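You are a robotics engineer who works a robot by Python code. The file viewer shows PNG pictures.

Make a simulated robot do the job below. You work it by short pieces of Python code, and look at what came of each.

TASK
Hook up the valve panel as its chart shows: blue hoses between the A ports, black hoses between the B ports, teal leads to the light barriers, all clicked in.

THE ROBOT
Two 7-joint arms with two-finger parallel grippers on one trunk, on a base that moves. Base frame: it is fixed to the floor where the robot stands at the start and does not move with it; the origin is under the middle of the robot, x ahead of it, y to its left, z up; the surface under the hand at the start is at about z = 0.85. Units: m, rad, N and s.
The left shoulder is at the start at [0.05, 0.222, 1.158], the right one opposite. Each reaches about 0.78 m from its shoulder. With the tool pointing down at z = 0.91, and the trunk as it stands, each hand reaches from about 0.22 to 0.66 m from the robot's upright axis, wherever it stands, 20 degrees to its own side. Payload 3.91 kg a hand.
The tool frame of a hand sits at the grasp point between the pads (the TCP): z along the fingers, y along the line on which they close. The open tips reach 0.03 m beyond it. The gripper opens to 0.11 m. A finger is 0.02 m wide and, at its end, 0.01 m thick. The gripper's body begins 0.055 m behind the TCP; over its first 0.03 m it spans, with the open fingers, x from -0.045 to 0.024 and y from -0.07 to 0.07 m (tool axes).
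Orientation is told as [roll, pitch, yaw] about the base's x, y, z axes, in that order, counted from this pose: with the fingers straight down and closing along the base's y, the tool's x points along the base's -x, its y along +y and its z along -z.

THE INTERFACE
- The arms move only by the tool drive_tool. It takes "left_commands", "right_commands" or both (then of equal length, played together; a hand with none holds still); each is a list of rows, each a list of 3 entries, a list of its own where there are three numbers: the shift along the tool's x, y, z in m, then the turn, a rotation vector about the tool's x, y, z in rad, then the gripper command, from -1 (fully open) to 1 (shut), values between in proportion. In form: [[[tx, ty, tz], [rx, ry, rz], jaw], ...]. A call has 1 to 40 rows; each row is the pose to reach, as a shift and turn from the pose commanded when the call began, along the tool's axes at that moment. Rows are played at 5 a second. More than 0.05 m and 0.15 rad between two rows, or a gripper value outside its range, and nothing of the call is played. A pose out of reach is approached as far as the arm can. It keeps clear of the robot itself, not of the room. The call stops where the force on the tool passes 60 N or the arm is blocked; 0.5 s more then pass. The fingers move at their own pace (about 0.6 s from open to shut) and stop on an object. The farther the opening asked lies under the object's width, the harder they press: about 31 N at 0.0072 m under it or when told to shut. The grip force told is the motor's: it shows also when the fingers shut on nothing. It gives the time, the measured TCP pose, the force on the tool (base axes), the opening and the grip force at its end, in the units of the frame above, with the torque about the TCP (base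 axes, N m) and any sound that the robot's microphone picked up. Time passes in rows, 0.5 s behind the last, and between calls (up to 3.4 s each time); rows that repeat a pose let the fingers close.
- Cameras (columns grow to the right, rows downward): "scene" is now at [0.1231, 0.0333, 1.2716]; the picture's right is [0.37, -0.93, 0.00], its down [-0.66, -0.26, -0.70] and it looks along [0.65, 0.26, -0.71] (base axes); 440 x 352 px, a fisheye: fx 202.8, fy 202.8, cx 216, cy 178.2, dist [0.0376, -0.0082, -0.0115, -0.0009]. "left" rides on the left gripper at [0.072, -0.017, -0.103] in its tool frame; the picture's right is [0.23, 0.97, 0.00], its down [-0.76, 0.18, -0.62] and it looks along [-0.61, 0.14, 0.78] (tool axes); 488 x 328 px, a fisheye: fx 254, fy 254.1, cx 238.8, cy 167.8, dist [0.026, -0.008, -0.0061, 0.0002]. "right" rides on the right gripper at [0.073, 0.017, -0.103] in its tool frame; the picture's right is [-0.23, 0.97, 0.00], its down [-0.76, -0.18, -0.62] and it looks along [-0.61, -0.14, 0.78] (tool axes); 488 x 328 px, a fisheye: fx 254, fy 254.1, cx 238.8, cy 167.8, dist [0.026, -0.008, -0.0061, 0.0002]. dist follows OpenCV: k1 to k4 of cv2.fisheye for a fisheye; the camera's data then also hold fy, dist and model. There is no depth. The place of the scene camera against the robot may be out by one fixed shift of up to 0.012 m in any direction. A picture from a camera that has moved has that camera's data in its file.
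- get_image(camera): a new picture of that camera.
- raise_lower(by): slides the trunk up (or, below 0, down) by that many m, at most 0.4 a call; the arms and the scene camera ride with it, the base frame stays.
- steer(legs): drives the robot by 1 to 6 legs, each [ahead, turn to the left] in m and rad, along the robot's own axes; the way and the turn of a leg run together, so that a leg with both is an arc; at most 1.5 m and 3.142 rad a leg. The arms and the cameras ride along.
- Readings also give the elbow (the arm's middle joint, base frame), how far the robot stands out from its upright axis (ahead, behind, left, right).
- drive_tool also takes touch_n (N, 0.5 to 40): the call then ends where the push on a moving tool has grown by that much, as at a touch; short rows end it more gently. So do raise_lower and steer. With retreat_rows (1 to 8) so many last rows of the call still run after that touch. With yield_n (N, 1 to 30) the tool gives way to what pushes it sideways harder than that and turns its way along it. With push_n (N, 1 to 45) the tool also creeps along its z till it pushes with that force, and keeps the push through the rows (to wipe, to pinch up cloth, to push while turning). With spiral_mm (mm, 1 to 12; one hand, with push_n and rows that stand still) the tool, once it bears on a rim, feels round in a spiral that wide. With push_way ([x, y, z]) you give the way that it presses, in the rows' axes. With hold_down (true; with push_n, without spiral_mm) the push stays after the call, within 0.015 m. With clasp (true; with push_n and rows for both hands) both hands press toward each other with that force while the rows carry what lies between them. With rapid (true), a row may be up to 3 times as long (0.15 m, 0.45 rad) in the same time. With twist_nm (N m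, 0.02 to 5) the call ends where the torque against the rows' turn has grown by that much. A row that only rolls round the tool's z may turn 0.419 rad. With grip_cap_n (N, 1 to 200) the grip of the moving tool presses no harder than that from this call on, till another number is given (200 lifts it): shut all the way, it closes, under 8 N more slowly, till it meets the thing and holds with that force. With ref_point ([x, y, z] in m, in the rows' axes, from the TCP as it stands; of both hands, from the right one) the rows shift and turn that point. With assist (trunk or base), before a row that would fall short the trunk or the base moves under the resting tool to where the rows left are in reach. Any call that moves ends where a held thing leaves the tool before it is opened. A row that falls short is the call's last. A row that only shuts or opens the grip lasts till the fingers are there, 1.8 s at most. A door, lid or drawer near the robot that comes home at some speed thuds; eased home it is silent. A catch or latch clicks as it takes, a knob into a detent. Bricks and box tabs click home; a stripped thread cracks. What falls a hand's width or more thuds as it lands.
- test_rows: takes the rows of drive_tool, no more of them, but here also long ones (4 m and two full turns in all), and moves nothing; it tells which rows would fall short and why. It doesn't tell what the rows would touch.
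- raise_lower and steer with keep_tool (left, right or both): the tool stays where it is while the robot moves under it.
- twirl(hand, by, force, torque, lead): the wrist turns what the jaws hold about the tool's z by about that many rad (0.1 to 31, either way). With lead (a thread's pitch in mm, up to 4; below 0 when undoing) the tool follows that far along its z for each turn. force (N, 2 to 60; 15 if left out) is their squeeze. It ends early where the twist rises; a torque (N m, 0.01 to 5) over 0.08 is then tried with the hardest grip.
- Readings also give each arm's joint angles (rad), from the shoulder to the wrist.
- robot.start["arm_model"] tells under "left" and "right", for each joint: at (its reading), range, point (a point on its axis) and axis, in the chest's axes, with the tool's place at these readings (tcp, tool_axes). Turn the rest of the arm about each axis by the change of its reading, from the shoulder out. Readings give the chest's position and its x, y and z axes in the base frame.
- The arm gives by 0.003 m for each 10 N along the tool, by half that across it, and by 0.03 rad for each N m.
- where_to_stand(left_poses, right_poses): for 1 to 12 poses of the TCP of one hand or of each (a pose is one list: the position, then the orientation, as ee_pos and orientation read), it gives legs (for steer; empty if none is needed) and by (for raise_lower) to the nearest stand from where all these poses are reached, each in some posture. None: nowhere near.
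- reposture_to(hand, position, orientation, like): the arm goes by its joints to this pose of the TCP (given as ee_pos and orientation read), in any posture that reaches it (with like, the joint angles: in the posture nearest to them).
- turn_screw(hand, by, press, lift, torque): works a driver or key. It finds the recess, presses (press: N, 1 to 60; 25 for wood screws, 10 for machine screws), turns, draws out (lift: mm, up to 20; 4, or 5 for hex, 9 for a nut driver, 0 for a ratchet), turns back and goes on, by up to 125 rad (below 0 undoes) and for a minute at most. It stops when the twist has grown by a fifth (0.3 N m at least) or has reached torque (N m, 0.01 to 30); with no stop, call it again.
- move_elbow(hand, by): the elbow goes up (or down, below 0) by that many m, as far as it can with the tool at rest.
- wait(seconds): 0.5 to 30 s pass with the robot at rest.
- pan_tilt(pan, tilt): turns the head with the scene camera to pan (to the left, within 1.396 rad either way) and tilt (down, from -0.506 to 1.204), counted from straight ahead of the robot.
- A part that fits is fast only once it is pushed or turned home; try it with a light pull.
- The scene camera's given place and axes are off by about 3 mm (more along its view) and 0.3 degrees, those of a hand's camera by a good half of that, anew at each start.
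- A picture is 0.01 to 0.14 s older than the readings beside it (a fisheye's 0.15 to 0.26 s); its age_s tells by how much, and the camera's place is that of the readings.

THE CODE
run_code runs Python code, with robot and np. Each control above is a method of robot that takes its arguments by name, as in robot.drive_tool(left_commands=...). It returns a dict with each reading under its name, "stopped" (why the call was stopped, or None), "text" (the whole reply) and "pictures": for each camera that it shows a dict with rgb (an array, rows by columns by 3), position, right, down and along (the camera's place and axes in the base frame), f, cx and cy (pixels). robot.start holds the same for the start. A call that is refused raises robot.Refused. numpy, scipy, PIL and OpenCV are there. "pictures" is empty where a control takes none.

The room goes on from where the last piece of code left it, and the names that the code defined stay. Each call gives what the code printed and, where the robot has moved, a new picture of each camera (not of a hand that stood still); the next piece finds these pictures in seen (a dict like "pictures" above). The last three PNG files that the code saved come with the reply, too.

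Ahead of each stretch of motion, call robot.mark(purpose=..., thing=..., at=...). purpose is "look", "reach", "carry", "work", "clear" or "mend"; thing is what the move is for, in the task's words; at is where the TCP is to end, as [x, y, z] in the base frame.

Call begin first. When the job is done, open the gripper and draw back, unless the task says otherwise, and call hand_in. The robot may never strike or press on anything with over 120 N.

Request:
begin()

```text
The code runs in /workdir/runs/start0.
clock: 0.0
left_ee_pos: [0.3857, 0.4101, 1.1327]
left_orientation: [0.002, 0.001, 0.0]
left_contact_force: [-0.8, 0.4, -0.3]
left_wrist_torque: [0.01, -0.01, -0.01]
left_width: 0.1099
left_finger_force: 0.1
left_joint angles: [-0.265, 2.065, 0.433, 1.688, 2.058, -1.634, 0.307]
left_elbow: [0.1079, 0.4784, 1.2944]
right_ee_pos: [0.3401, 0.0244, 1.1614]
right_orientation: [0.002, 0.001, 0.0]
right_contact_force: [0.9, -0.9, -0.3]
right_wrist_torque: [-0.02, -0.04, -0.01]
right_width: 0.1101
right_finger_force: 0.1
right_joint angles: [1.876, 0.148, -1.25, 1.648, -1.223, 1.894, -1.534]
right_elbow: [0.3318, -0.2462, 1.2556]
trunk travel left (down, up): [-0.4, 0.082]
robot x, y, heading: [0.0004, -0.0009, 0.005]
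stands out: [0.43, 0.293, 0.549, 0.305]
chest position: [-0.0011, -0.0007, 1.1585]
chest axes: [[1.0, 0.0, 0.0], [0.0, 1.0, 0.0], [0.0, 0.0, 1.0]]
head pan, tilt: [0.38, 0.791]
at 0 s; pictures: scene, right, left
```

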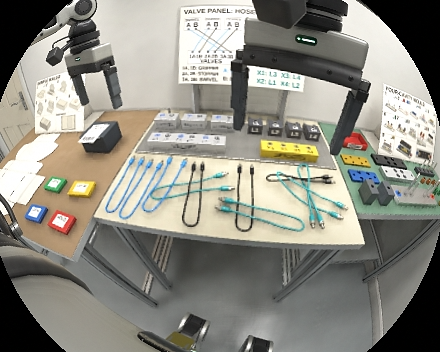

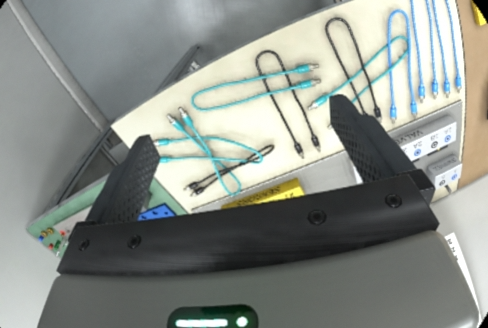

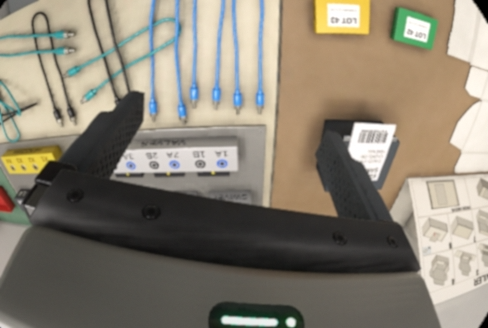

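```python
import numpy as np, cv2, os, pprint
from PIL import Image
print(robot.start.keys())
print(robot.start['text'])
for k,p in robot.start['pictures'].items():
    print(k,{kk:(vv if kk!='rgb' else vv.shape) for kk,vv in p.items()})
pprint.pprint(robot.start['arm_model'])
def up(rgb,name,s=3,box=None):
    if box: rgb=rgb[box[1]:box[3],box[0]:box[2]]
    Image.fromarray(rgb).resize((int(rgb.shape[1]*s),int(rgb.shape[0]*s)),Image.LANCZOS).save(name)
P=robot.start['pictures']
up(P['scene']['rgb'],'a.png',4,(70,0,400,260))
up(P['left']['rgb'],'b.png',3)
up(P['right']['rgb'],'c.png',3)
```

```text
dict_keys(['stopped', 'text', 'clock', 'left_ee_pos', 'left_orientation', 'left_contact_force', 'left_wrist_torque', 'left_width', 'left_finger_force', 'left_joint angles', 'left_elbow', 'right_ee_pos', 'right_orientation', 'right_contact_force', 'right_wrist_torque', 'right_width', 'right_finger_force', 'right_joint angles', 'right_elbow', 'trunk travel left (down, up)', 'robot x, y, heading', 'stands out', 'chest position', 'chest axes', 'head pan, tilt', 'pictures', 'arm_model'])
clock: 0.0
left_ee_pos: [0.3857, 0.4101, 1.1327]
left_orientation: [0.002, 0.001, 0.0]
left_contact_force: [-0.8, 0.4, -0.3]
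left_wrist_torque: [0.01, -0.01, -0.01]
left_width: 0.1099
left_finger_force: 0.1
left_joint angles: [-0.265, 2.065, 0.433, 1.688, 2.058, -1.634, 0.307]
left_elbow: [0.1079, 0.4784, 1.2944]
right_ee_pos: [0.3401, 0.0244, 1.1614]
right_orientation: [0.002, 0.001, 0.0]
right_contact_force: [0.9, -0.9, -0.3]
right_wrist_torque: [-0.02, -0.04, -0.01]
right_width: 0.1101
right_finger_force: 0.1
right_joint angles: [1.876, 0.148, -1.25, 1.648, -1.223, 1.894, -1.534]
right_elbow: [0.3318, -0.2462, 1.2556]
trunk travel left (down, up): [-0.4, 0.082]
robot x, y, heading: [0.0004, -0.0009, 0.005]
stands out: [0.43, 0.293, 0.549, 0.305]
chest position: [-0.0011, -0.0007, 1.1585]
chest axes: [[1.0, 0.0, 0.0], [0.0, 1.0, 0.0], [0.0, 0.0, 1.0]]
head pan, tilt: [0.38, 0.791]
scene {'position': array([0.1231, 0.0333, 1.2716]), 'right': array([ 0.3713, -0.9285,  0.    ]), 'down': array([-0.6602, -0.264 , -0.7032]), 'along': array([ 0.653 ,  0.2611, -0.711 ]), 'f': 202.8, 'cx': 216.0, 'cy': 178.2, 'fy': 202.8, 'dist': array([ 0.0376, -0.0082, -0.0115, -0.0009]), 'model': 'fisheye', 'age_s': 0.182, 'rgb': (352, 440, 3)}
right {'position': array([0.2671, 0.0404, 1.2657]), 'right': array([2.253e-01, 9.743e-01, 5.000e-04]), 'down': array([ 0.7616, -0.1765,  0.6234]), 'along': array([ 0.6075, -0.1401, -0.7818]), 'f': 254.0, 'cx': 238.8, 'cy': 167.8, 'fy': 254.1, 'dist': array([ 0.026 , -0.008 , -0.0061,  0.0002]), 'model': 'fisheye', 'age_s': 0.205, 'rgb': (328, 488, 3)}
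left {'position': array([0.3123, 0.3936, 1.237 ]), 'right': array([-2.260e-01,  9.742e-01,  8.000e-04]), 'down': array([0.7621, 0.1762, 0.623 ]), 'along': array([ 0.6067,  0.1414, -0.7823]), 'f': 254.0, 'cx': 238.8, 'cy': 167.8, 'fy': 254.1, 'dist': array([ 0.026 , -0.008 , -0.0061,  0.0002]), 'model': 'fisheye', 'age_s': 0.19, 'rgb': (328, 488, 3)}
{'left': {'at': [-0.26599,
                 2.06438,
                 0.43267,
                 1.68843,
                 2.05844,
                 -1.63363,
                 0.30648],
          'axis': [[0.0, -1.0, 0.0],
                   [0.9648, 0.0, -0.2629],
                   [-0.1246, -0.8807, -0.4571],
                   [0.1943, 0.4301, -0.8816],
                   [-0.9516, 0.3007, -0.0631],
                   [-0.3012, -0.9535, -0.0002],
                   [-0.0003, -0.0001, 1.0]],
          'point': [[0.05, 0.1578, 0.0],
                    [0.05, 0.2222, 0.0],
                    [0.0611, 0.3009, 0.0408],
                    [0.1065, 0.4803, 0.1384],
                    [0.199, 0.4697, 0.1536],
                    [0.3854, 0.4108, 0.1659],
                    [0.3854, 0.4108, 0.1109]],
          'range': [[-1.15192, 2.96706],
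                    [-0.40143, 2.56563],
                    [-2.56563, 2.56563],
                    [0.03491, 2.51327],
                    [-2.86234, 2.86234],
                    [-2.00713, 2.00713],
                    [-3.00197, 3.00197]],
          'slides': [False, False, False, False, False, False, False],
          'tcp': [0.3854, 0.4108, -0.0241],
          'tool_axes': [[-1.0, -0.0004, -0.0003],
                        [-0.0004, 1.0, 0.0001],
                        [0.0003, 0.0001, -1.0]]},
 'right': {'at': [1.87623,
                  0.14748,
                  -1.25035,
                  1.64794,
                  -1.22348,
                  1.89403,
                  -1.53397],
           'axis': [[0.0, -1.0, 0.0],
                    [0.3007, 0.0, -0.9537],
                    [0.9433, -0.147, 0.2975],
                    [-0.3296, -0.3116, 0.8912],
                    [-0.0346, 0.9473, 0.3184],
                    [-0.9993, -0.0364, -0.0003],
                    [0.0003, 0.0009, -1.0]],
           'point': [[0.05, -0.1578, 0.0],
                     [0.05, -0.2222, 0.0],
                     [0.1342, -0.2354, 0.0266],
                     [0.3315, -0.2472, 0.0954],
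                     [0.3472, -0.1614, 0.1312],
                     [0.3404, 0.0241, 0.1935],
                     [0.3404, 0.0242, 0.1385]],
           'range': [[-1.15192, 2.96706],
                     [-0.40143, 2.56563],
                     [-2.56563, 2.56563],
                     [0.03491, 2.51327],
                     [-2.86234, 2.86234],
                     [-2.00713, 2.00713],
                     [-3.00197, 3.00197]],
           'slides': [False, False, False, False, False, False, False],
           'tcp': [0.3405, 0.0243, 0.0035],
           'tool_axes': [[-1.0, 0.0005, -0.0003],
                         [0.0005, 1.0, 0.0009],
                         [0.0003, 0.0009, -1.0]]}}
at 0 s; pictures: a.png, b.png, c.png
```

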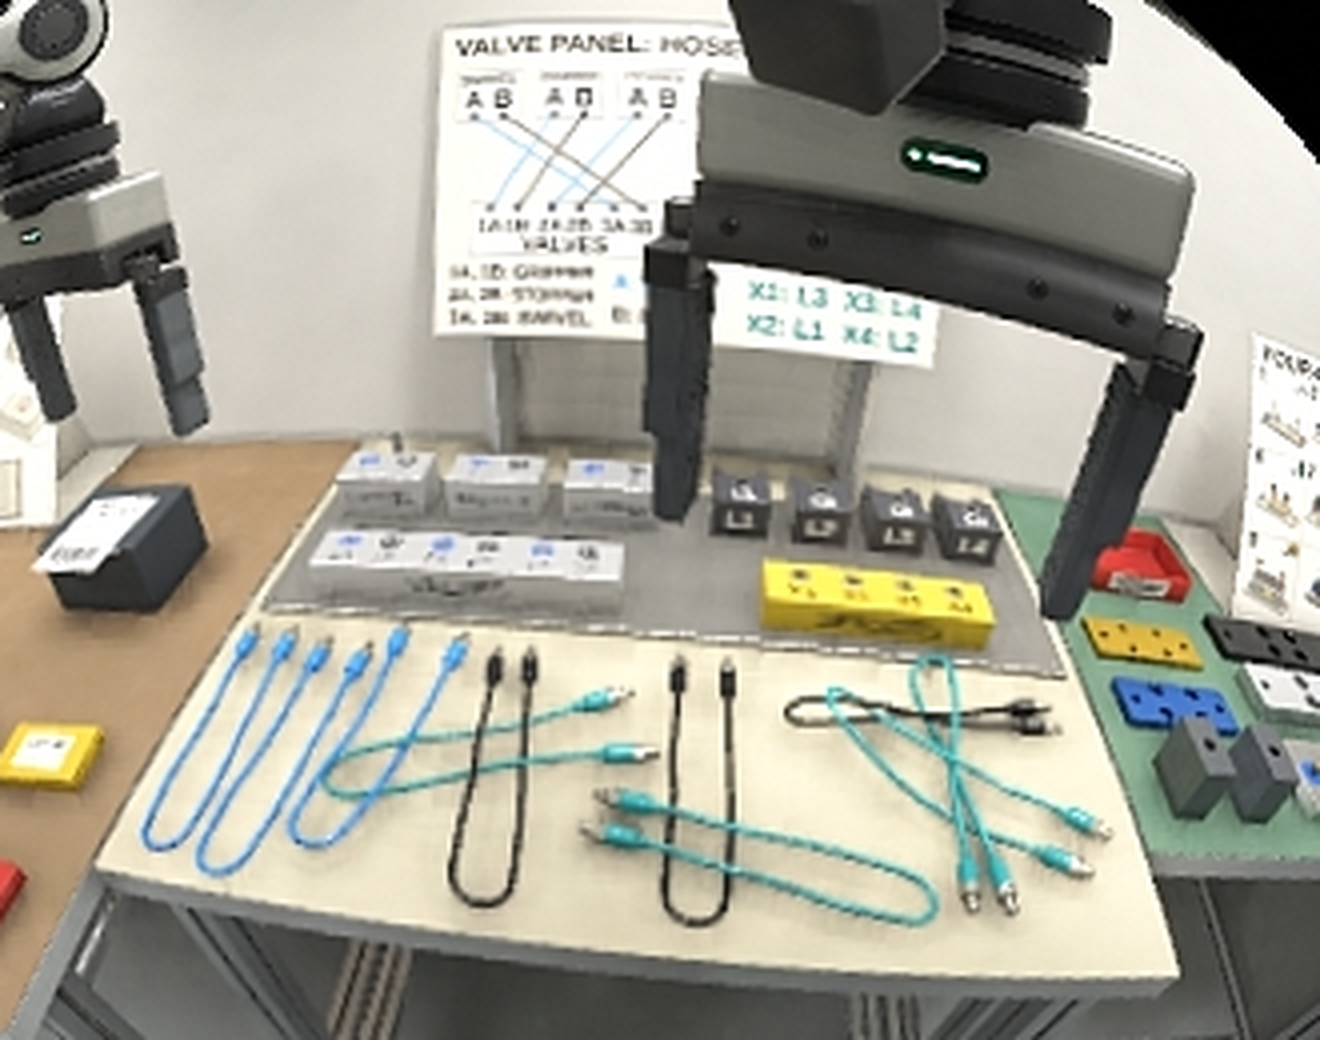

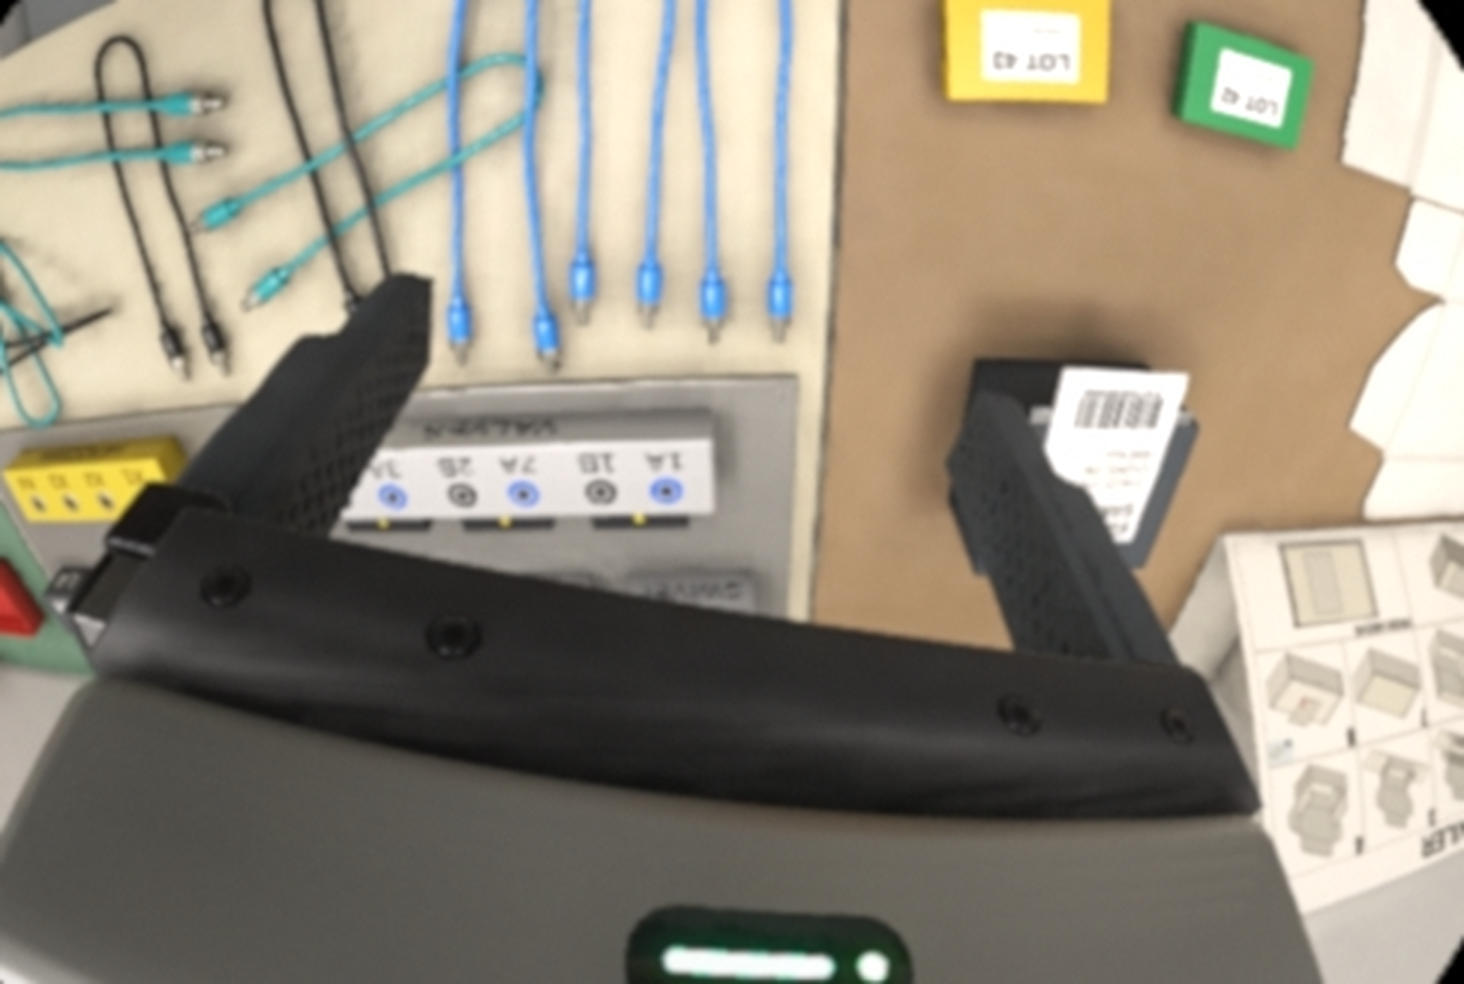

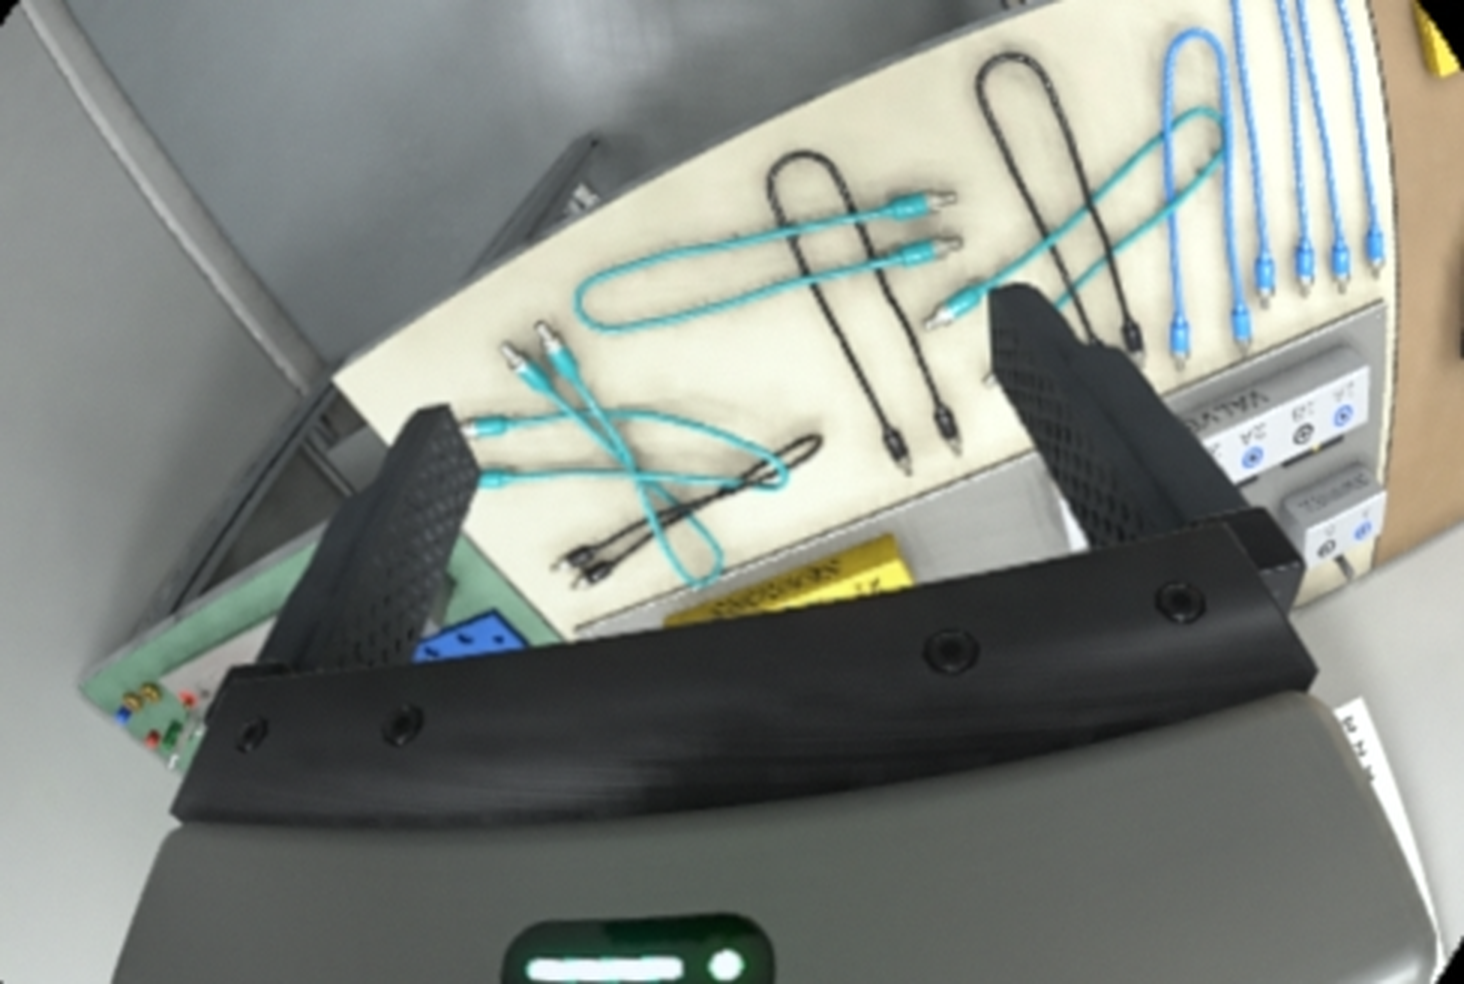

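```python
from scipy.spatial.transform import Rotation as Rot
from scipy.optimize import least_squares
def camR(p): 
    R=np.array([p['right'],p['down'],p['along']]); u,s,v=np.linalg.svd(R); return u@v
def proj(p,X):
    X=np.asarray(X,float); c=(X-p['position'])@camR(p).T
    r=np.hypot(c[...,0],c[...,1]); th=np.arctan2(r,c[...,2]); k=p['dist']
    td=th*(1+k[0]*th**2+k[1]*th**4+k[2]*th**6+k[3]*th**8)
    s=td/np.maximum(r,1e-12)
    return np.stack([p['cx']+p['f']*c[...,0]*s,p['cy']+p['fy']*c[...,1]*s],-1)
def ray(p,uv):
    uv=np.asarray(uv,float); x=(uv[...,0]-p['cx'])/p['f']; y=(uv[...,1]-p['cy'])/p['fy']
    td=np.hypot(x,y); th=td.copy(); k=p['dist']
    for i in range(20):
        f=th*(1+k[0]*th**2+k[1]*th**4+k[2]*th**6+k[3]*th**8)-td
        d=1+3*k[0]*th**2+5*k[1]*th**4+7*k[2]*th**6+9*k[3]*th**8
        th=th-f/d
    s=np.sin(th)/np.maximum(td,1e-12)
    return np.stack([x*s,y*s,np.cos(th)],-1)@camR(p)
def onz(p,uv,z):
    d=ray(p,uv); t=(z-p['position'][2])/d[...,2]
    return p['position']+d*t[...,None]
def tri(obs):
    A=np.zeros((3,3));b=np.zeros(3)
    for p,uv in obs:
        d=ray(p,uv);M=np.eye(3)-np.outer(d,d);A+=M;b+=M@p['position']
    X=np.linalg.solve(A,b)
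    return X,[np.round(proj(p,X)-uv,1) for p,uv in obs]
def ortho(p,z,xr,yr,res=0.0005,grid=0.05,name=None):
    xs=np.arange(xr[1],xr[0],-res); ys=np.arange(yr[1],yr[0],-res)
    Y,X=np.meshgrid(ys,xs); uv=proj(p,np.stack([X,Y,np.full_like(X,z)],-1)).astype(np.float32)
    im=cv2.remap(p['rgb'],uv[...,0],uv[...,1],cv2.INTER_CUBIC)
    if grid:
        for x in np.arange(np.ceil(xr[0]/grid)*grid,xr[1],grid):
            r=int(round((xr[1]-x)/res))
            for y in np.arange(np.ceil(yr[0]/grid)*grid,yr[1],grid):
                c=int(round((yr[1]-y)/res)); cv2.drawMarker(im,(c,r),(255,0,0),cv2.MARKER_CROSS,7,1)
            cv2.putText(im,'%.3f'%x,(2,r-2),0,0.4,(255,0,255),1)
        for y in np.arange(np.ceil(yr[0]/grid)*grid,yr[1],grid):
            c=int(round((yr[1]-y)/res)); cv2.putText(im,'%.3f'%y,(c-18,12),0,0.4,(255,0,255),1)
    if name: Image.fromarray(im).save(name)
    return im
np.set_printoptions(precision=4,suppress=True,linewidth=160)
S0,L0,R0=P['scene'],P['left'],P['right']
def sc(u,v): return np.array([70+(u+.5)/4-.5,(v+.5)/4-.5])
def h3(u,v): return np.array([(u+.5)/3-.5,(v+.5)/3-.5])
print('1A',tri([(S0,sc(349,540)),(L0,h3(666,491)),(R0,h3(1342,415))]))
print('1B',tri([(S0,sc(391,542)),(L0,h3(600,492)),(R0,h3(1303,433))]))
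print('2A',tri([(S0,sc(443,544)),(L0,h3(523,494)),(R0,h3(1252,457))]))
print('blue1',tri([(S0,sc(246,645)),(L0,h3(780,295)),(R0,h3(1375,243))]))
print('blue6',tri([(S0,sc(455,657)),(L0,h3(459,320)),(R0,h3(1180,334))]))
print('teal',tri([(S0,sc(635,800)),(L0,h3(177,153)),(R0,h3(917,252))]))
print('corner',tri([(S0,sc(1178,975)),(R0,h3(333,376))]))
ortho(S0,0.855,(0.15,0.75),(-0.35,0.5),0.0006,name='a.png')
ortho(R0,0.855,(0.15,0.75),(-0.35,0.5),0.0006,name='b.png')
ortho(L0,0.855,(0.15,0.75),(-0.35,0.5),0.0006,name='c.png')
r=robot.get_image(camera='scene'); print(r.keys()); print(np.abs(r['pictures']['scene']['rgb'].astype(int)-S0['rgb']).mean())
```

```text
1A (array([0.5692, 0.4229, 0.9064]), [array([0.5, 1.6]), array([-0.9,  1.4]), array([1.9, 0.5])])
1B (array([0.5786, 0.3872, 0.906 ]), [array([0.3, 1.6]), array([-0.9,  1.5]), array([1.7, 0.5])])
2A (array([0.5908, 0.3441, 0.9056]), [array([0.4, 1.6]), array([-1. ,  1.7]), array([1.8, 0.4])])
blue1 (array([0.4572, 0.4589, 0.8702]), [array([0.2, 1.5]), array([-1.1,  1. ]), array([1.9, 0.9])])
blue6 (array([0.5087, 0.2928, 0.8676]), [array([0.2, 1.4]), array([-1. ,  1.5]), array([1.7, 0.3])])
teal (array([0.426 , 0.1194, 0.8738]), [array([0.7, 1.5]), array([-0.9,  1. ]), array([2.3, 0.2])])
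corner (array([ 0.4199, -0.2492,  0.8653]), [array([-0.3,  0.1]), array([-0.3,  0.2])])
dict_keys(['stopped', 'text', 'taken', 'pictures'])
0.7571560778236914
at 0 s; pictures: a.png, b.png, c.png
```

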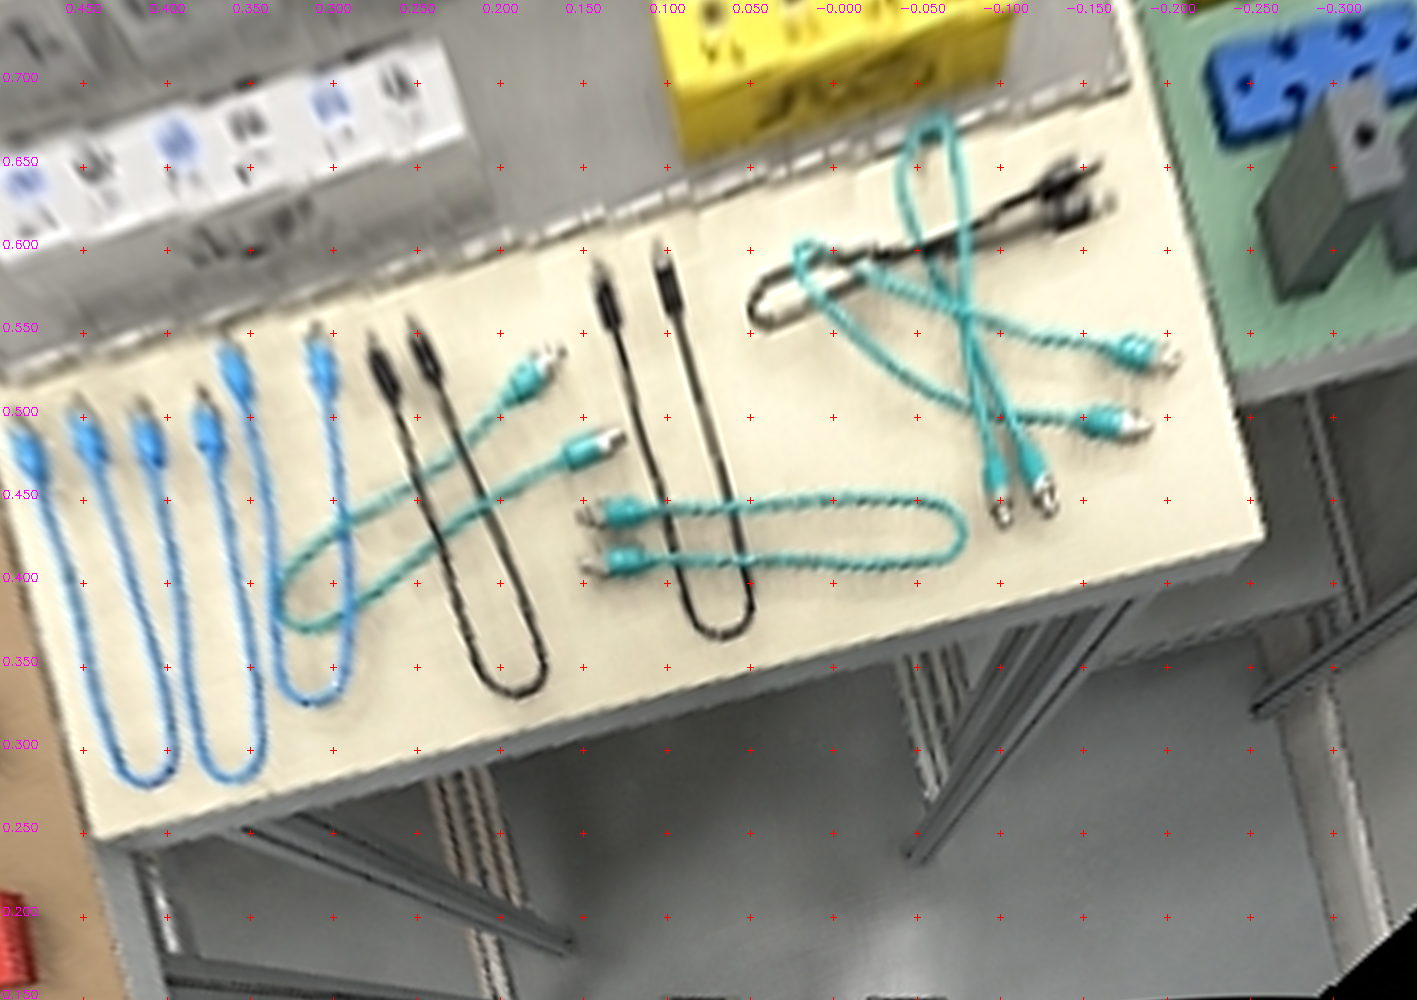

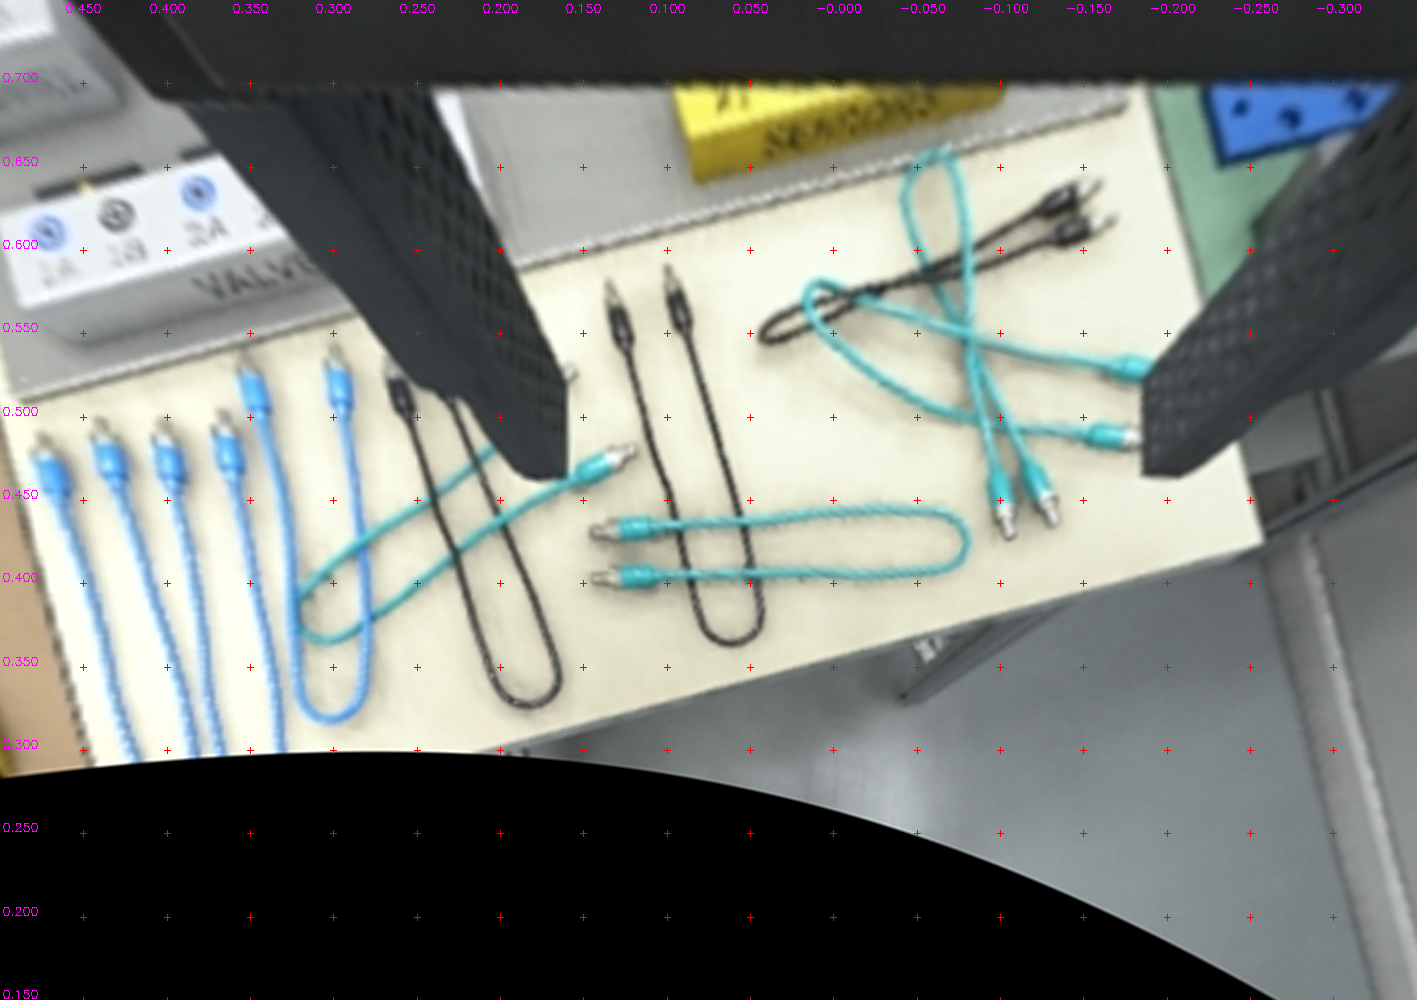

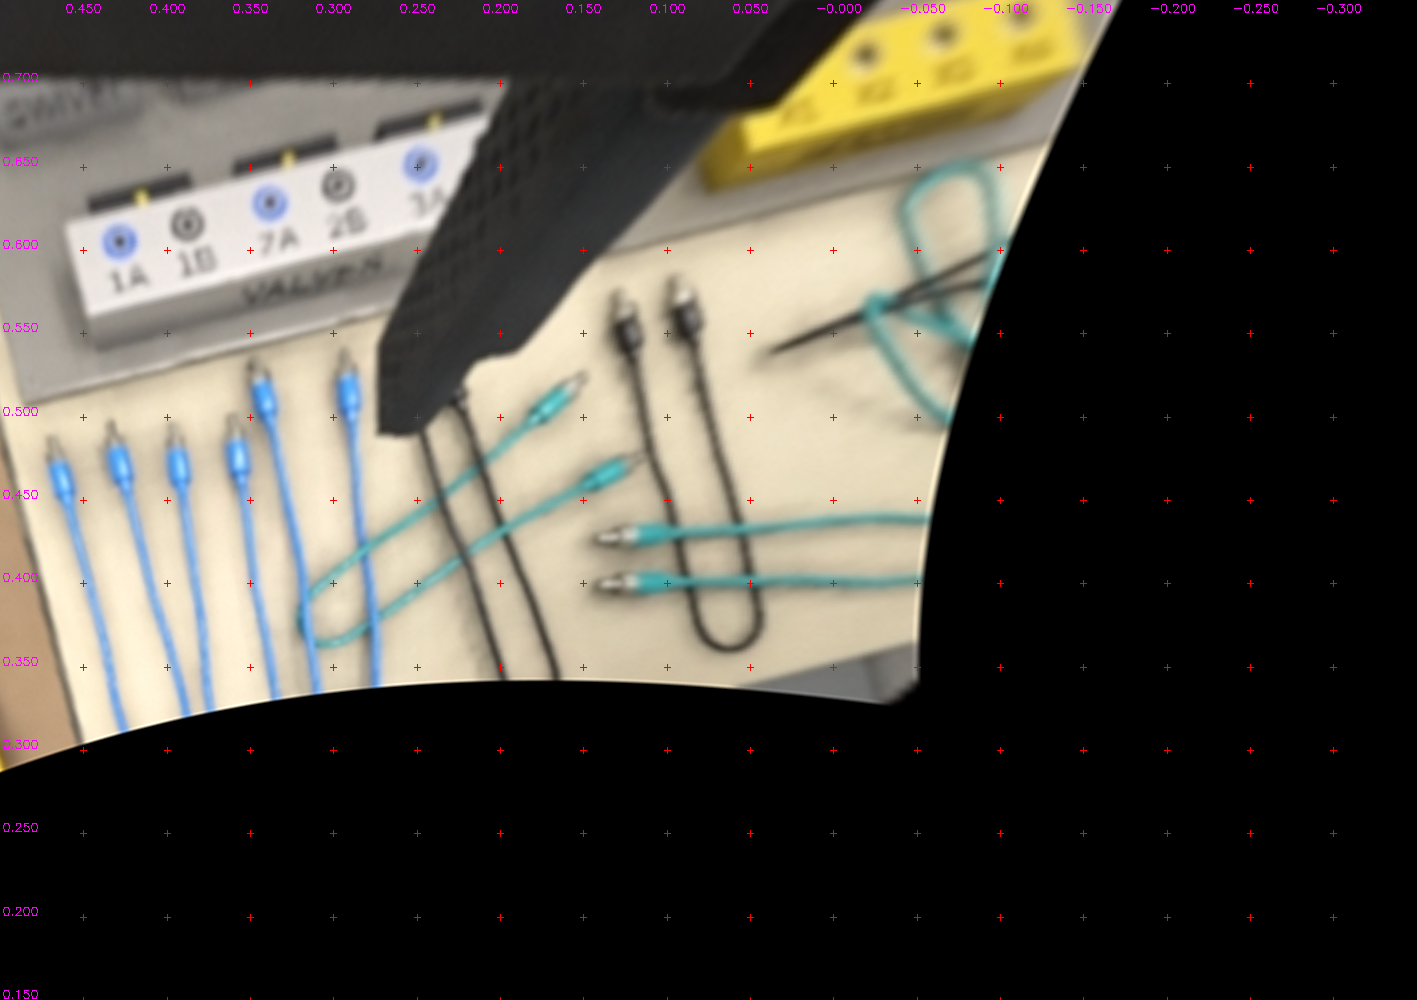

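```python
TH=0.25
def T2B(p):
    p=np.asarray(p,float); return p@Rot.from_euler('z',TH).as_matrix().T
def B2T(p):
    p=np.asarray(p,float); return p@Rot.from_euler('z',TH).as_matrix()
pairs={'1A':(sc(349,540),h3(666,491),h3(1342,415)),'1B':(sc(391,542),h3(600,492),h3(1303,433)),'2A':(sc(443,544),h3(523,494),h3(1252,457)),
'b1':(sc(246,645),h3(780,295),h3(1375,243)),'b6':(sc(455,657),h3(459,320),h3(1180,334)),'t':(sc(635,800),h3(177,153),h3(917,252))}
for k,(s,l,r_) in pairs.items():
    X,e=tri([(L0,l),(R0,r_)]); print(k,X,B2T(X),e,onz(S0,s,X[2])-X)
pp={'1A':(349,540),'1B':(391,542),'2A':(443,544),'2B':(487,546),'3A':(542,550),'3B':(588,552),'swA':(369,461),'swB':(406,462),'grA':(481,463),'grB':(519,465),'stA':(594,468),'stB':(636,471),
'X1':(801,574),'X2':(853,580),'X3':(905,585),'X4':(956,592),'L1':(743,487),'L2':(823,492),'L3':(901,499),'L4':(976,510)}
for k,v in pp.items(): print(k,B2T(onz(S0,sc(*v),0.906)-[0.007,0.004,0]))
print('chart foot',B2T(onz(S0,sc(505,450),0.865)),B2T(onz(S0,sc(843,478),0.865)))
print('edges',B2T(onz(S0,sc(1178,975),0.862)),B2T(onz(S0,sc(98,868),0.862)),B2T(onz(S0,sc(365,442),0.862)))
up(S0['rgb'],'a.png',8,(140,90,340,180))
up(S0['rgb'],'b.png',8,(170,0,340,100))
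up(S0['rgb'],'c.png',4,(0,230,440,352))
```

```text
1A [0.5728 0.4245 0.8984] [0.66   0.2696 0.8984] [array([-0.1,  0.3]), array([-0. , -0.3])] [0.014  0.0144 0.    ]
1B [0.5817 0.3881 0.8987] [0.6596 0.2322 0.8987] [array([-0.1,  0.4]), array([-0. , -0.3])] [0.0139 0.0124 0.    ]
2A [0.5939 0.3444 0.8984] [0.6606 0.1867 0.8984] [array([-0.1,  0.6]), array([-0.1, -0.5])] [0.0144 0.0119 0.    ]
b1 [0.459  0.4618 0.861 ] [0.559  0.3339 0.861 ] [array([-0.1,  0.2]), array([-0. , -0.1])] [0.0118 0.0129 0.    ]
b6 [0.5101 0.2925 0.8613] [0.5666 0.1572 0.8613] [array([-0.2,  0.6]), array([-0. , -0.5])] [0.0102 0.0082 0.    ]
t [0.4267 0.1168 0.8679] [0.4423 0.0076 0.8679] [array([-0.1,  0.4]), array([-0. , -0.4])] [0.0077 0.0071 0.    ]
1A [0.6581 0.2723 0.906 ]
1B [0.6577 0.234  0.906 ]
2A [0.6585 0.1886 0.906 ]
2B [0.6591 0.1514 0.906 ]
3A [0.6583 0.1057 0.906 ]
3B [0.6601 0.0685 0.906 ]
swA [0.7999 0.3049 0.906 ]
swB [0.7992 0.2656 0.906 ]
grA [0.8018 0.1903 0.906 ]
grB [0.801  0.1529 0.906 ]
stA [0.8032 0.0812 0.906 ]
stB [0.8029 0.0415 0.906 ]
X1 [ 0.6557 -0.1025  0.906 ]
X2 [ 0.6552 -0.1451  0.906 ]
X3 [ 0.6567 -0.1891  0.906 ]
X4 [ 0.6558 -0.2333  0.906 ]
L1 [ 0.7891 -0.0589  0.906 ]
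L2 [ 0.7957 -0.1347  0.906 ]
L3 [ 0.8008 -0.2117  0.906 ]
L4 [ 0.8    -0.2886  0.906 ]
chart foot [0.9188 0.1946 0.865 ] [ 0.9163 -0.1738  0.865 ]
edges [ 0.3471 -0.3492  0.862 ] [0.3441 0.3578 0.862 ] [0.9366 0.366  0.862 ]
at 0 s; pictures: a.png, b.png, c.png
```

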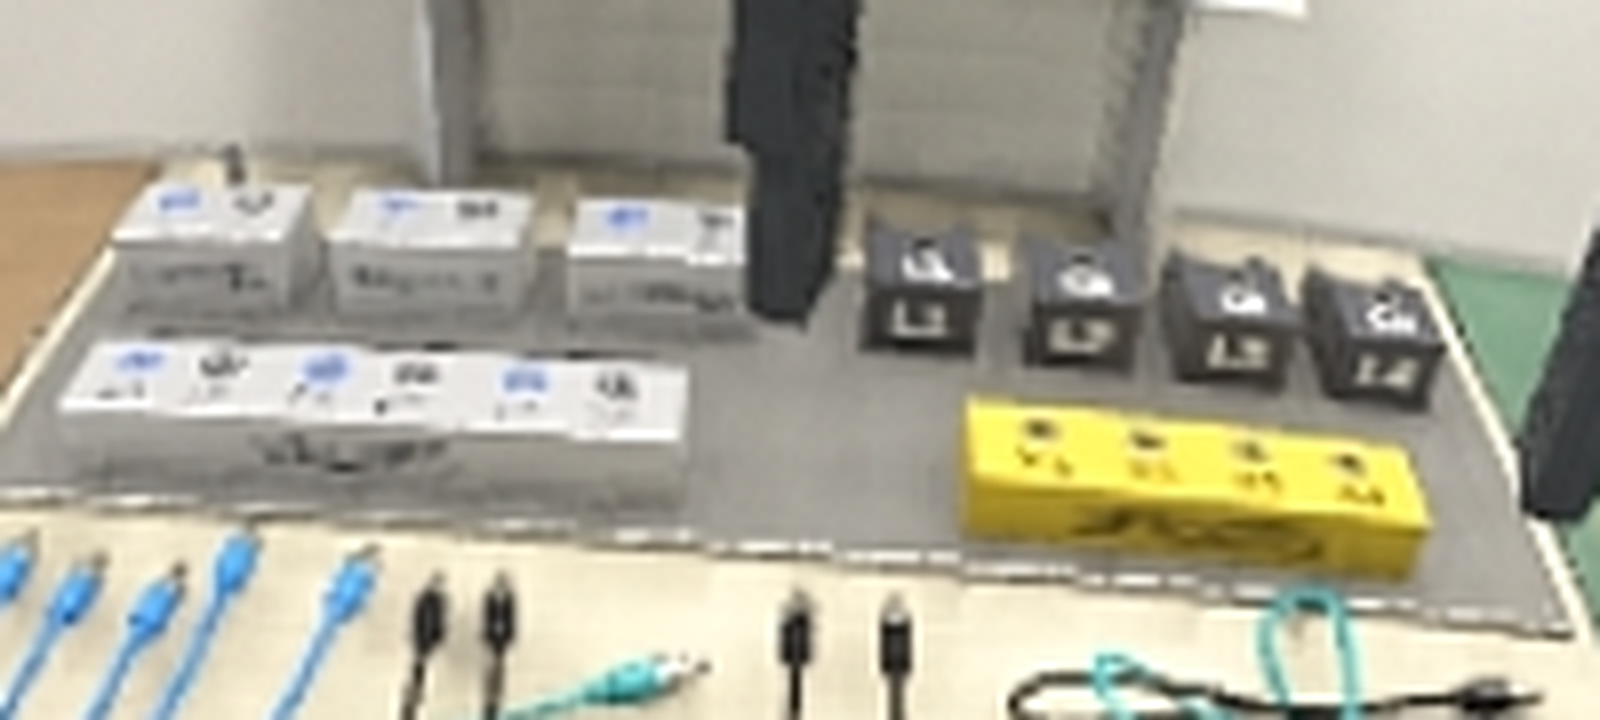

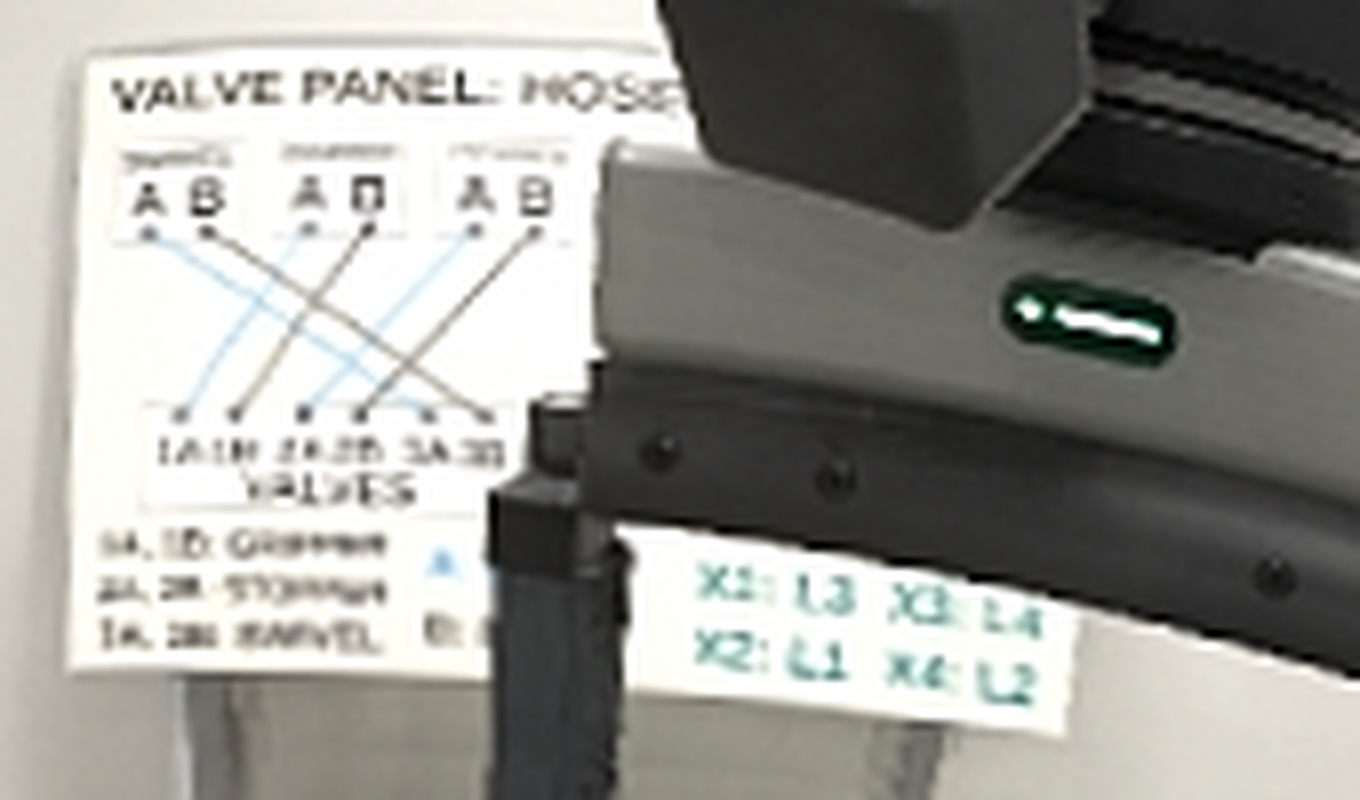

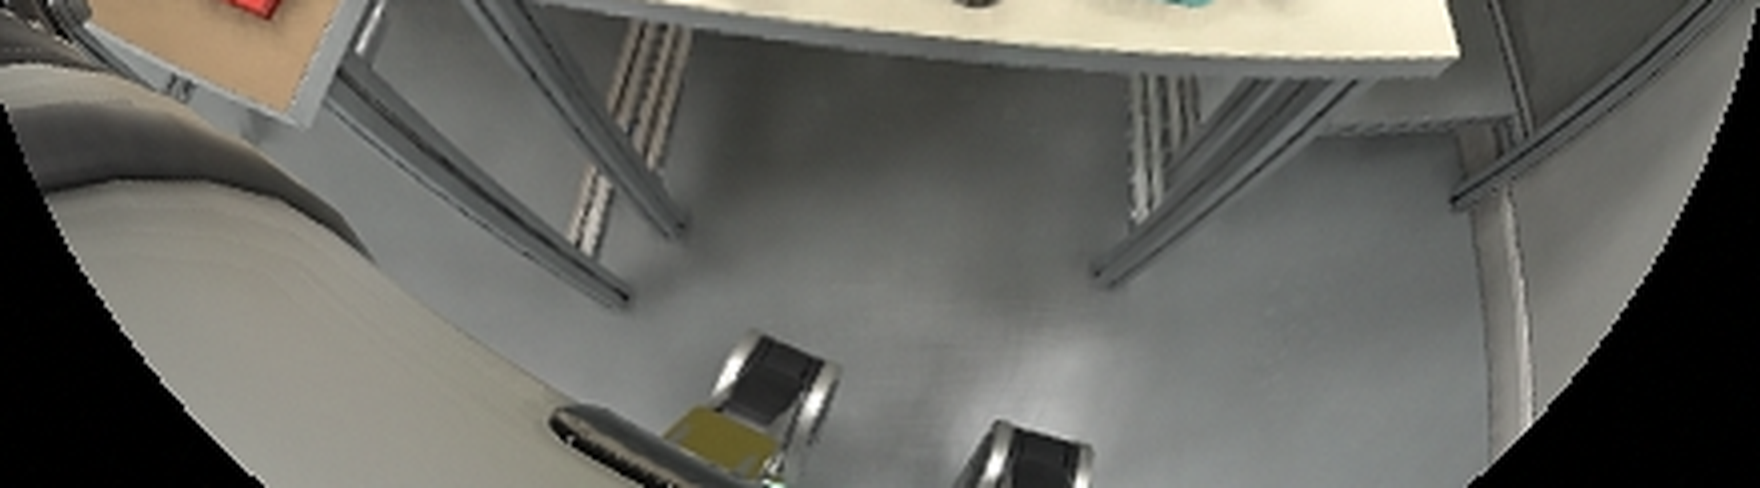

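```python
AM=robot.start['arm_model']
def rodr(a,t):
    K=np.array([[0,-a[2],a[1]],[a[2],0,-a[0]],[-a[1],a[0],0]]); return np.eye(3)+np.sin(t)*K+(1-np.cos(t))*K@K
for h in AM:
    m=AM[h]; m['ax']=np.array(m['axis']); m['ax']/=np.linalg.norm(m['ax'],axis=1)[:,None]; m['pt']=np.array(m['point']); m['rg']=np.array(m['range']); m['R0']=np.array(m['tool_axes']).T
def fk(h,q,jac=False):
    m=AM[h]; R=np.eye(3); t=np.zeros(3); A=[];Pn=[]
    for i in range(7):
        A.append(R@m['ax'][i]); Pn.append(R@m['pt'][i]+t)
        Ri=rodr(m['ax'][i],q[i]-m['at'][i]); t=t+R@(m['pt'][i]-Ri@m['pt'][i]); R=R@Ri
    p=R@np.array(m['tcp'])+t; Rt=R@m['R0']
    if jac:
        A=np.array(A);Pn=np.array(Pn); J=np.vstack([np.cross(A,p-Pn).T,A.T]); return p,Rt,J,Pn
    return p,Rt
def ik(h,p,R,q0,it=60,w=0.15):
    m=AM[h]; q=np.array(q0,float); lo,hi=m['rg'][:,0]+0.03,m['rg'][:,1]-0.03; mid=(lo+hi)/2; half=(hi-lo)/2
    for k in range(it):
        pp,RR,J,_=fk(h,q,True)
        e=np.r_[p-pp,0.3*Rot.from_matrix(R@RR.T).as_rotvec()]; J=J*np.r_[1,1,1,.3,.3,.3][:,None]
        Ji=J.T@np.linalg.inv(J@J.T+1e-4*np.eye(6))
        g=-((q-mid)/half)**5/half*w*(k<it-6)
        dq=Ji@e+(np.eye(7)-Ji@J)@g
        dq*=min(1,0.4/max(np.abs(dq).max(),1e-9)); q=np.clip(q+dq,lo,hi)
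    pp,RR=fk(h,q); err=np.linalg.norm(p-pp)+0.3*np.linalg.norm(Rot.from_matrix(R@RR.T).as_rotvec())
    return q,err,np.minimum(q-m['rg'][:,0],m['rg'][:,1]-q).min()
Rdown=np.diag([-1.,1,-1])
def Rtool(az,tilt,flip):
    # fingers point toward azimuth az, leaning by tilt from the vertical; flip=0: camera underneath, 1: camera on top
    R=Rot.from_euler('z',az).as_matrix()@Rot.from_euler('y',-tilt).as_matrix()@Rdown
    return R@np.diag([-1.,-1,1]) if flip else R
print(Rtool(0,0.785,0))
rng=np.random.default_rng(0)
def best(h,p,R,n=6):
    b=None
    for i in range(n):
        m=AM[h]; q0=np.array(m['at']) if i==0 else m['rg'][:,0]+(m['rg'][:,1]-m['rg'][:,0])*rng.uniform(.2,.8,7)
        q,e,mg=ik(h,p,R,q0,40)
        s=mg if e<0.003 else -e
        if b is None or s>b[0]: b=(s,q)
    return b
import time; t0=time.time()
a=np.radians(45)
for s in (0.12,):
    ch=np.array([s,0,1.158])
    for nm,pt,az in [('b1',(0.56,0.334,0.862),0),('b6',(0.566,0.157,0.862),0),('k2',(0.57,0.0,0.862),0)]:
        for fl in (0,1):
            R=Rtool(az,a,fl); b=best('left',np.array(pt)-0.02*R[:,2]-ch,R); print(s,nm,'flip',fl,round(b[0],2),b[1].round(2))
    for nm,pt in [('1A',(0.66,0.27,0.92)),('3B',(0.66,0.068,0.92)),('swA',(0.8,0.305,0.92)),('stB',(0.8,0.04,0.92))]:
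        for fl in (0,1):
            out=[]
            for az in (45,0,-45,-90,-135):
                R=Rtool(np.radians(az),a,fl); b=best('left',np.array(pt)-0.02*R[:,2]-ch,R,4); out.append((az,round(b[0],2),round(b[1][6],1)))
            print(s,nm,'flip',fl,[tuple(map(float,o)) for o in out])
print(time.time()-t0)
```

```text
[[-0.7074  0.      0.7068]
 [ 0.      1.      0.    ]
 [-0.7068  0.     -0.7074]]
0.12 b1 flip 0 0.2 [-0.95  1.98  0.22  2.19  0.1  -0.69  1.89]
0.12 b1 flip 1 0.32 [ 0.19  1.37 -0.66  2.19  0.41 -0.83 -2.02]
0.12 b6 flip 0 0.29 [ 1.02  0.86 -1.56  2.22  0.25 -1.37  1.51]
0.12 b6 flip 1 0.29 [ 0.57  0.77 -1.05  2.22  0.15 -1.44 -1.96]
0.12 k2 flip 0 0.35 [ 0.95  0.29 -1.48  1.93  0.19 -1.66  1.5 ]
0.12 k2 flip 1 0.12 [ 1.25  0.27 -1.78  1.93 -2.74  1.57  1.78]
0.12 1A flip 0 [(45.0, 0.28, 0.7), (0.0, 0.54, 0.3), (-45.0, 0.55, -0.6), (-90.0, 0.41, -1.6), (-135.0, -0.05, 0.7)]
0.12 1A flip 1 [(45.0, -0.08, -0.9), (0.0, 0.36, 1.1), (-45.0, 0.79, -0.5), (-90.0, 0.53, 1.6), (-135.0, -0.05, -2.5)]
0.12 3B flip 0 [(45.0, 0.13, 1.1), (0.0, 0.39, 0.5), (-45.0, 0.73, 0.3), (-90.0, 0.8, -1.1), (-135.0, -0.02, -2.2)]
0.12 3B flip 1 [(45.0, 0.36, -0.9), (0.0, 0.53, -1.9), (-45.0, 0.73, 0.4), (-90.0, 0.39, -1.1), (-135.0, -0.02, 1.0)]
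0.12 swA flip 0 [(45.0, 0.27, 0.7), (0.0, 1.17, 0.6), (-45.0, 0.65, -1.0), (-90.0, -0.09, 1.3), (-135.0, -0.57, -2.6)]
0.12 swA flip 1 [(45.0, 0.74, -1.5), (0.0, 0.63, -2.4), (-45.0, 0.66, -1.0), (-90.0, -0.1, -1.9), (-135.0, -0.22, -2.5)]
0.12 stB flip 0 [(45.0, -0.09, 1.3), (0.0, 0.51, 0.9), (-45.0, 0.24, 2.8), (-90.0, -0.06, 1.7), (-135.0, -0.42, -1.9)]
0.12 stB flip 1 [(45.0, -0.04, -1.6), (0.0, 0.48, 1.2), (-45.0, -0.12, -3.0), (-90.0, -0.06, -1.6), (-135.0, -0.19, -1.9)]
2.0925612449645996
at 0 s; pictures: none, as the robot has not moved
```

```python
def c4(u,v): return np.array([u/4,230+v/4])
for nm,uv,z in [('wheelL',(795,345),0.1),('wheelR',(1045,435),0.1),('legL',(682,235),0),('legR',(1102,283),0),('sideleg',(625,300),0),('sidetable corner',(292,108),0.854),('rightleg',(1458,203),0)]:
    print(nm,onz(S0,c4(*uv),z),B2T(onz(S0,c4(*uv),z)))
# camera housing of right hand as seen by scene
def b8(u,v): return np.array([170+u/8,v/8])
print(proj(S0,R0['position']))
for uv in [(712,160),(955,230),(1090,100),(950,30)]:
    d=ray(S0,b8(*uv)); 
    for dist in (0.12,0.14,0.16): print(uv,dist,S0['position']+d*dist-robot.start['right_ee_pos'])
print(robot.where_to_stand(left_poses=[list(T2B([0.785,0.305,0.935]))+list(Rot.from_matrix(Rtool(TH,a,1)@Rdown.T).as_euler('xyz')),list(T2B([0.545,0.33,0.876]))+list(Rot.from_matrix(Rtool(TH,a,0)@Rdown.T).as_euler('xyz'))]))
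up(S0['rgb'],'a.png',5,(0,0,200,130))
```

```text
wheelL [0.2063 0.1653 0.1   ] [0.2408 0.1092 0.1   ]
wheelR [ 0.2001 -0.1883  0.1   ] [ 0.1473 -0.232   0.1   ]
legL [0.2986 0.405  0.    ] [0.3895 0.3185 0.    ]
legR [ 0.4569 -0.2207  0.    ] [ 0.3881 -0.3268  0.    ]
sideleg [0.165  0.4359 0.    ] [0.2677 0.3815 0.    ]
sidetable corner [0.1237 0.4116 0.854 ] [0.2216 0.3682 0.854 ]
rightleg [ 0.7329 -0.8555  0.    ] [ 0.4984 -1.0103  0.    ]
[290.8556  30.02  ]
(712, 160) 0.12 [-0.0992  0.0318  0.1085]
(712, 160) 0.14 [-0.0796  0.0356  0.1082]
(712, 160) 0.16 [-0.06    0.0394  0.108 ]
(955, 230) 0.12 [-0.0973  0.0157  0.1059]
(955, 230) 0.14 [-0.0773  0.0168  0.1051]
(955, 230) 0.16 [-0.0574  0.0179  0.1044]
(1090, 100) 0.12 [-0.0972  0.0079  0.1167]
(1090, 100) 0.14 [-0.0772  0.0077  0.1178]
(1090, 100) 0.16 [-0.0572  0.0075  0.1189]
(950, 30) 0.12 [-0.0977  0.0172  0.1199]
(950, 30) 0.14 [-0.0778  0.0186  0.1215]
(950, 30) 0.16 [-0.0579  0.0199  0.1231]
{'stopped': None, 'text': 'legs: [[0.0, 0.785], [0.1061, 0.0], [0.0, -0.785]]\nby: 0.0', 'legs': [[0.0, 0.785], [0.1061, 0.0], [0.0, -0.785]], 'by': 0.0, 'pictures': {}}
at 0 s; pictures: scene, a.png
```

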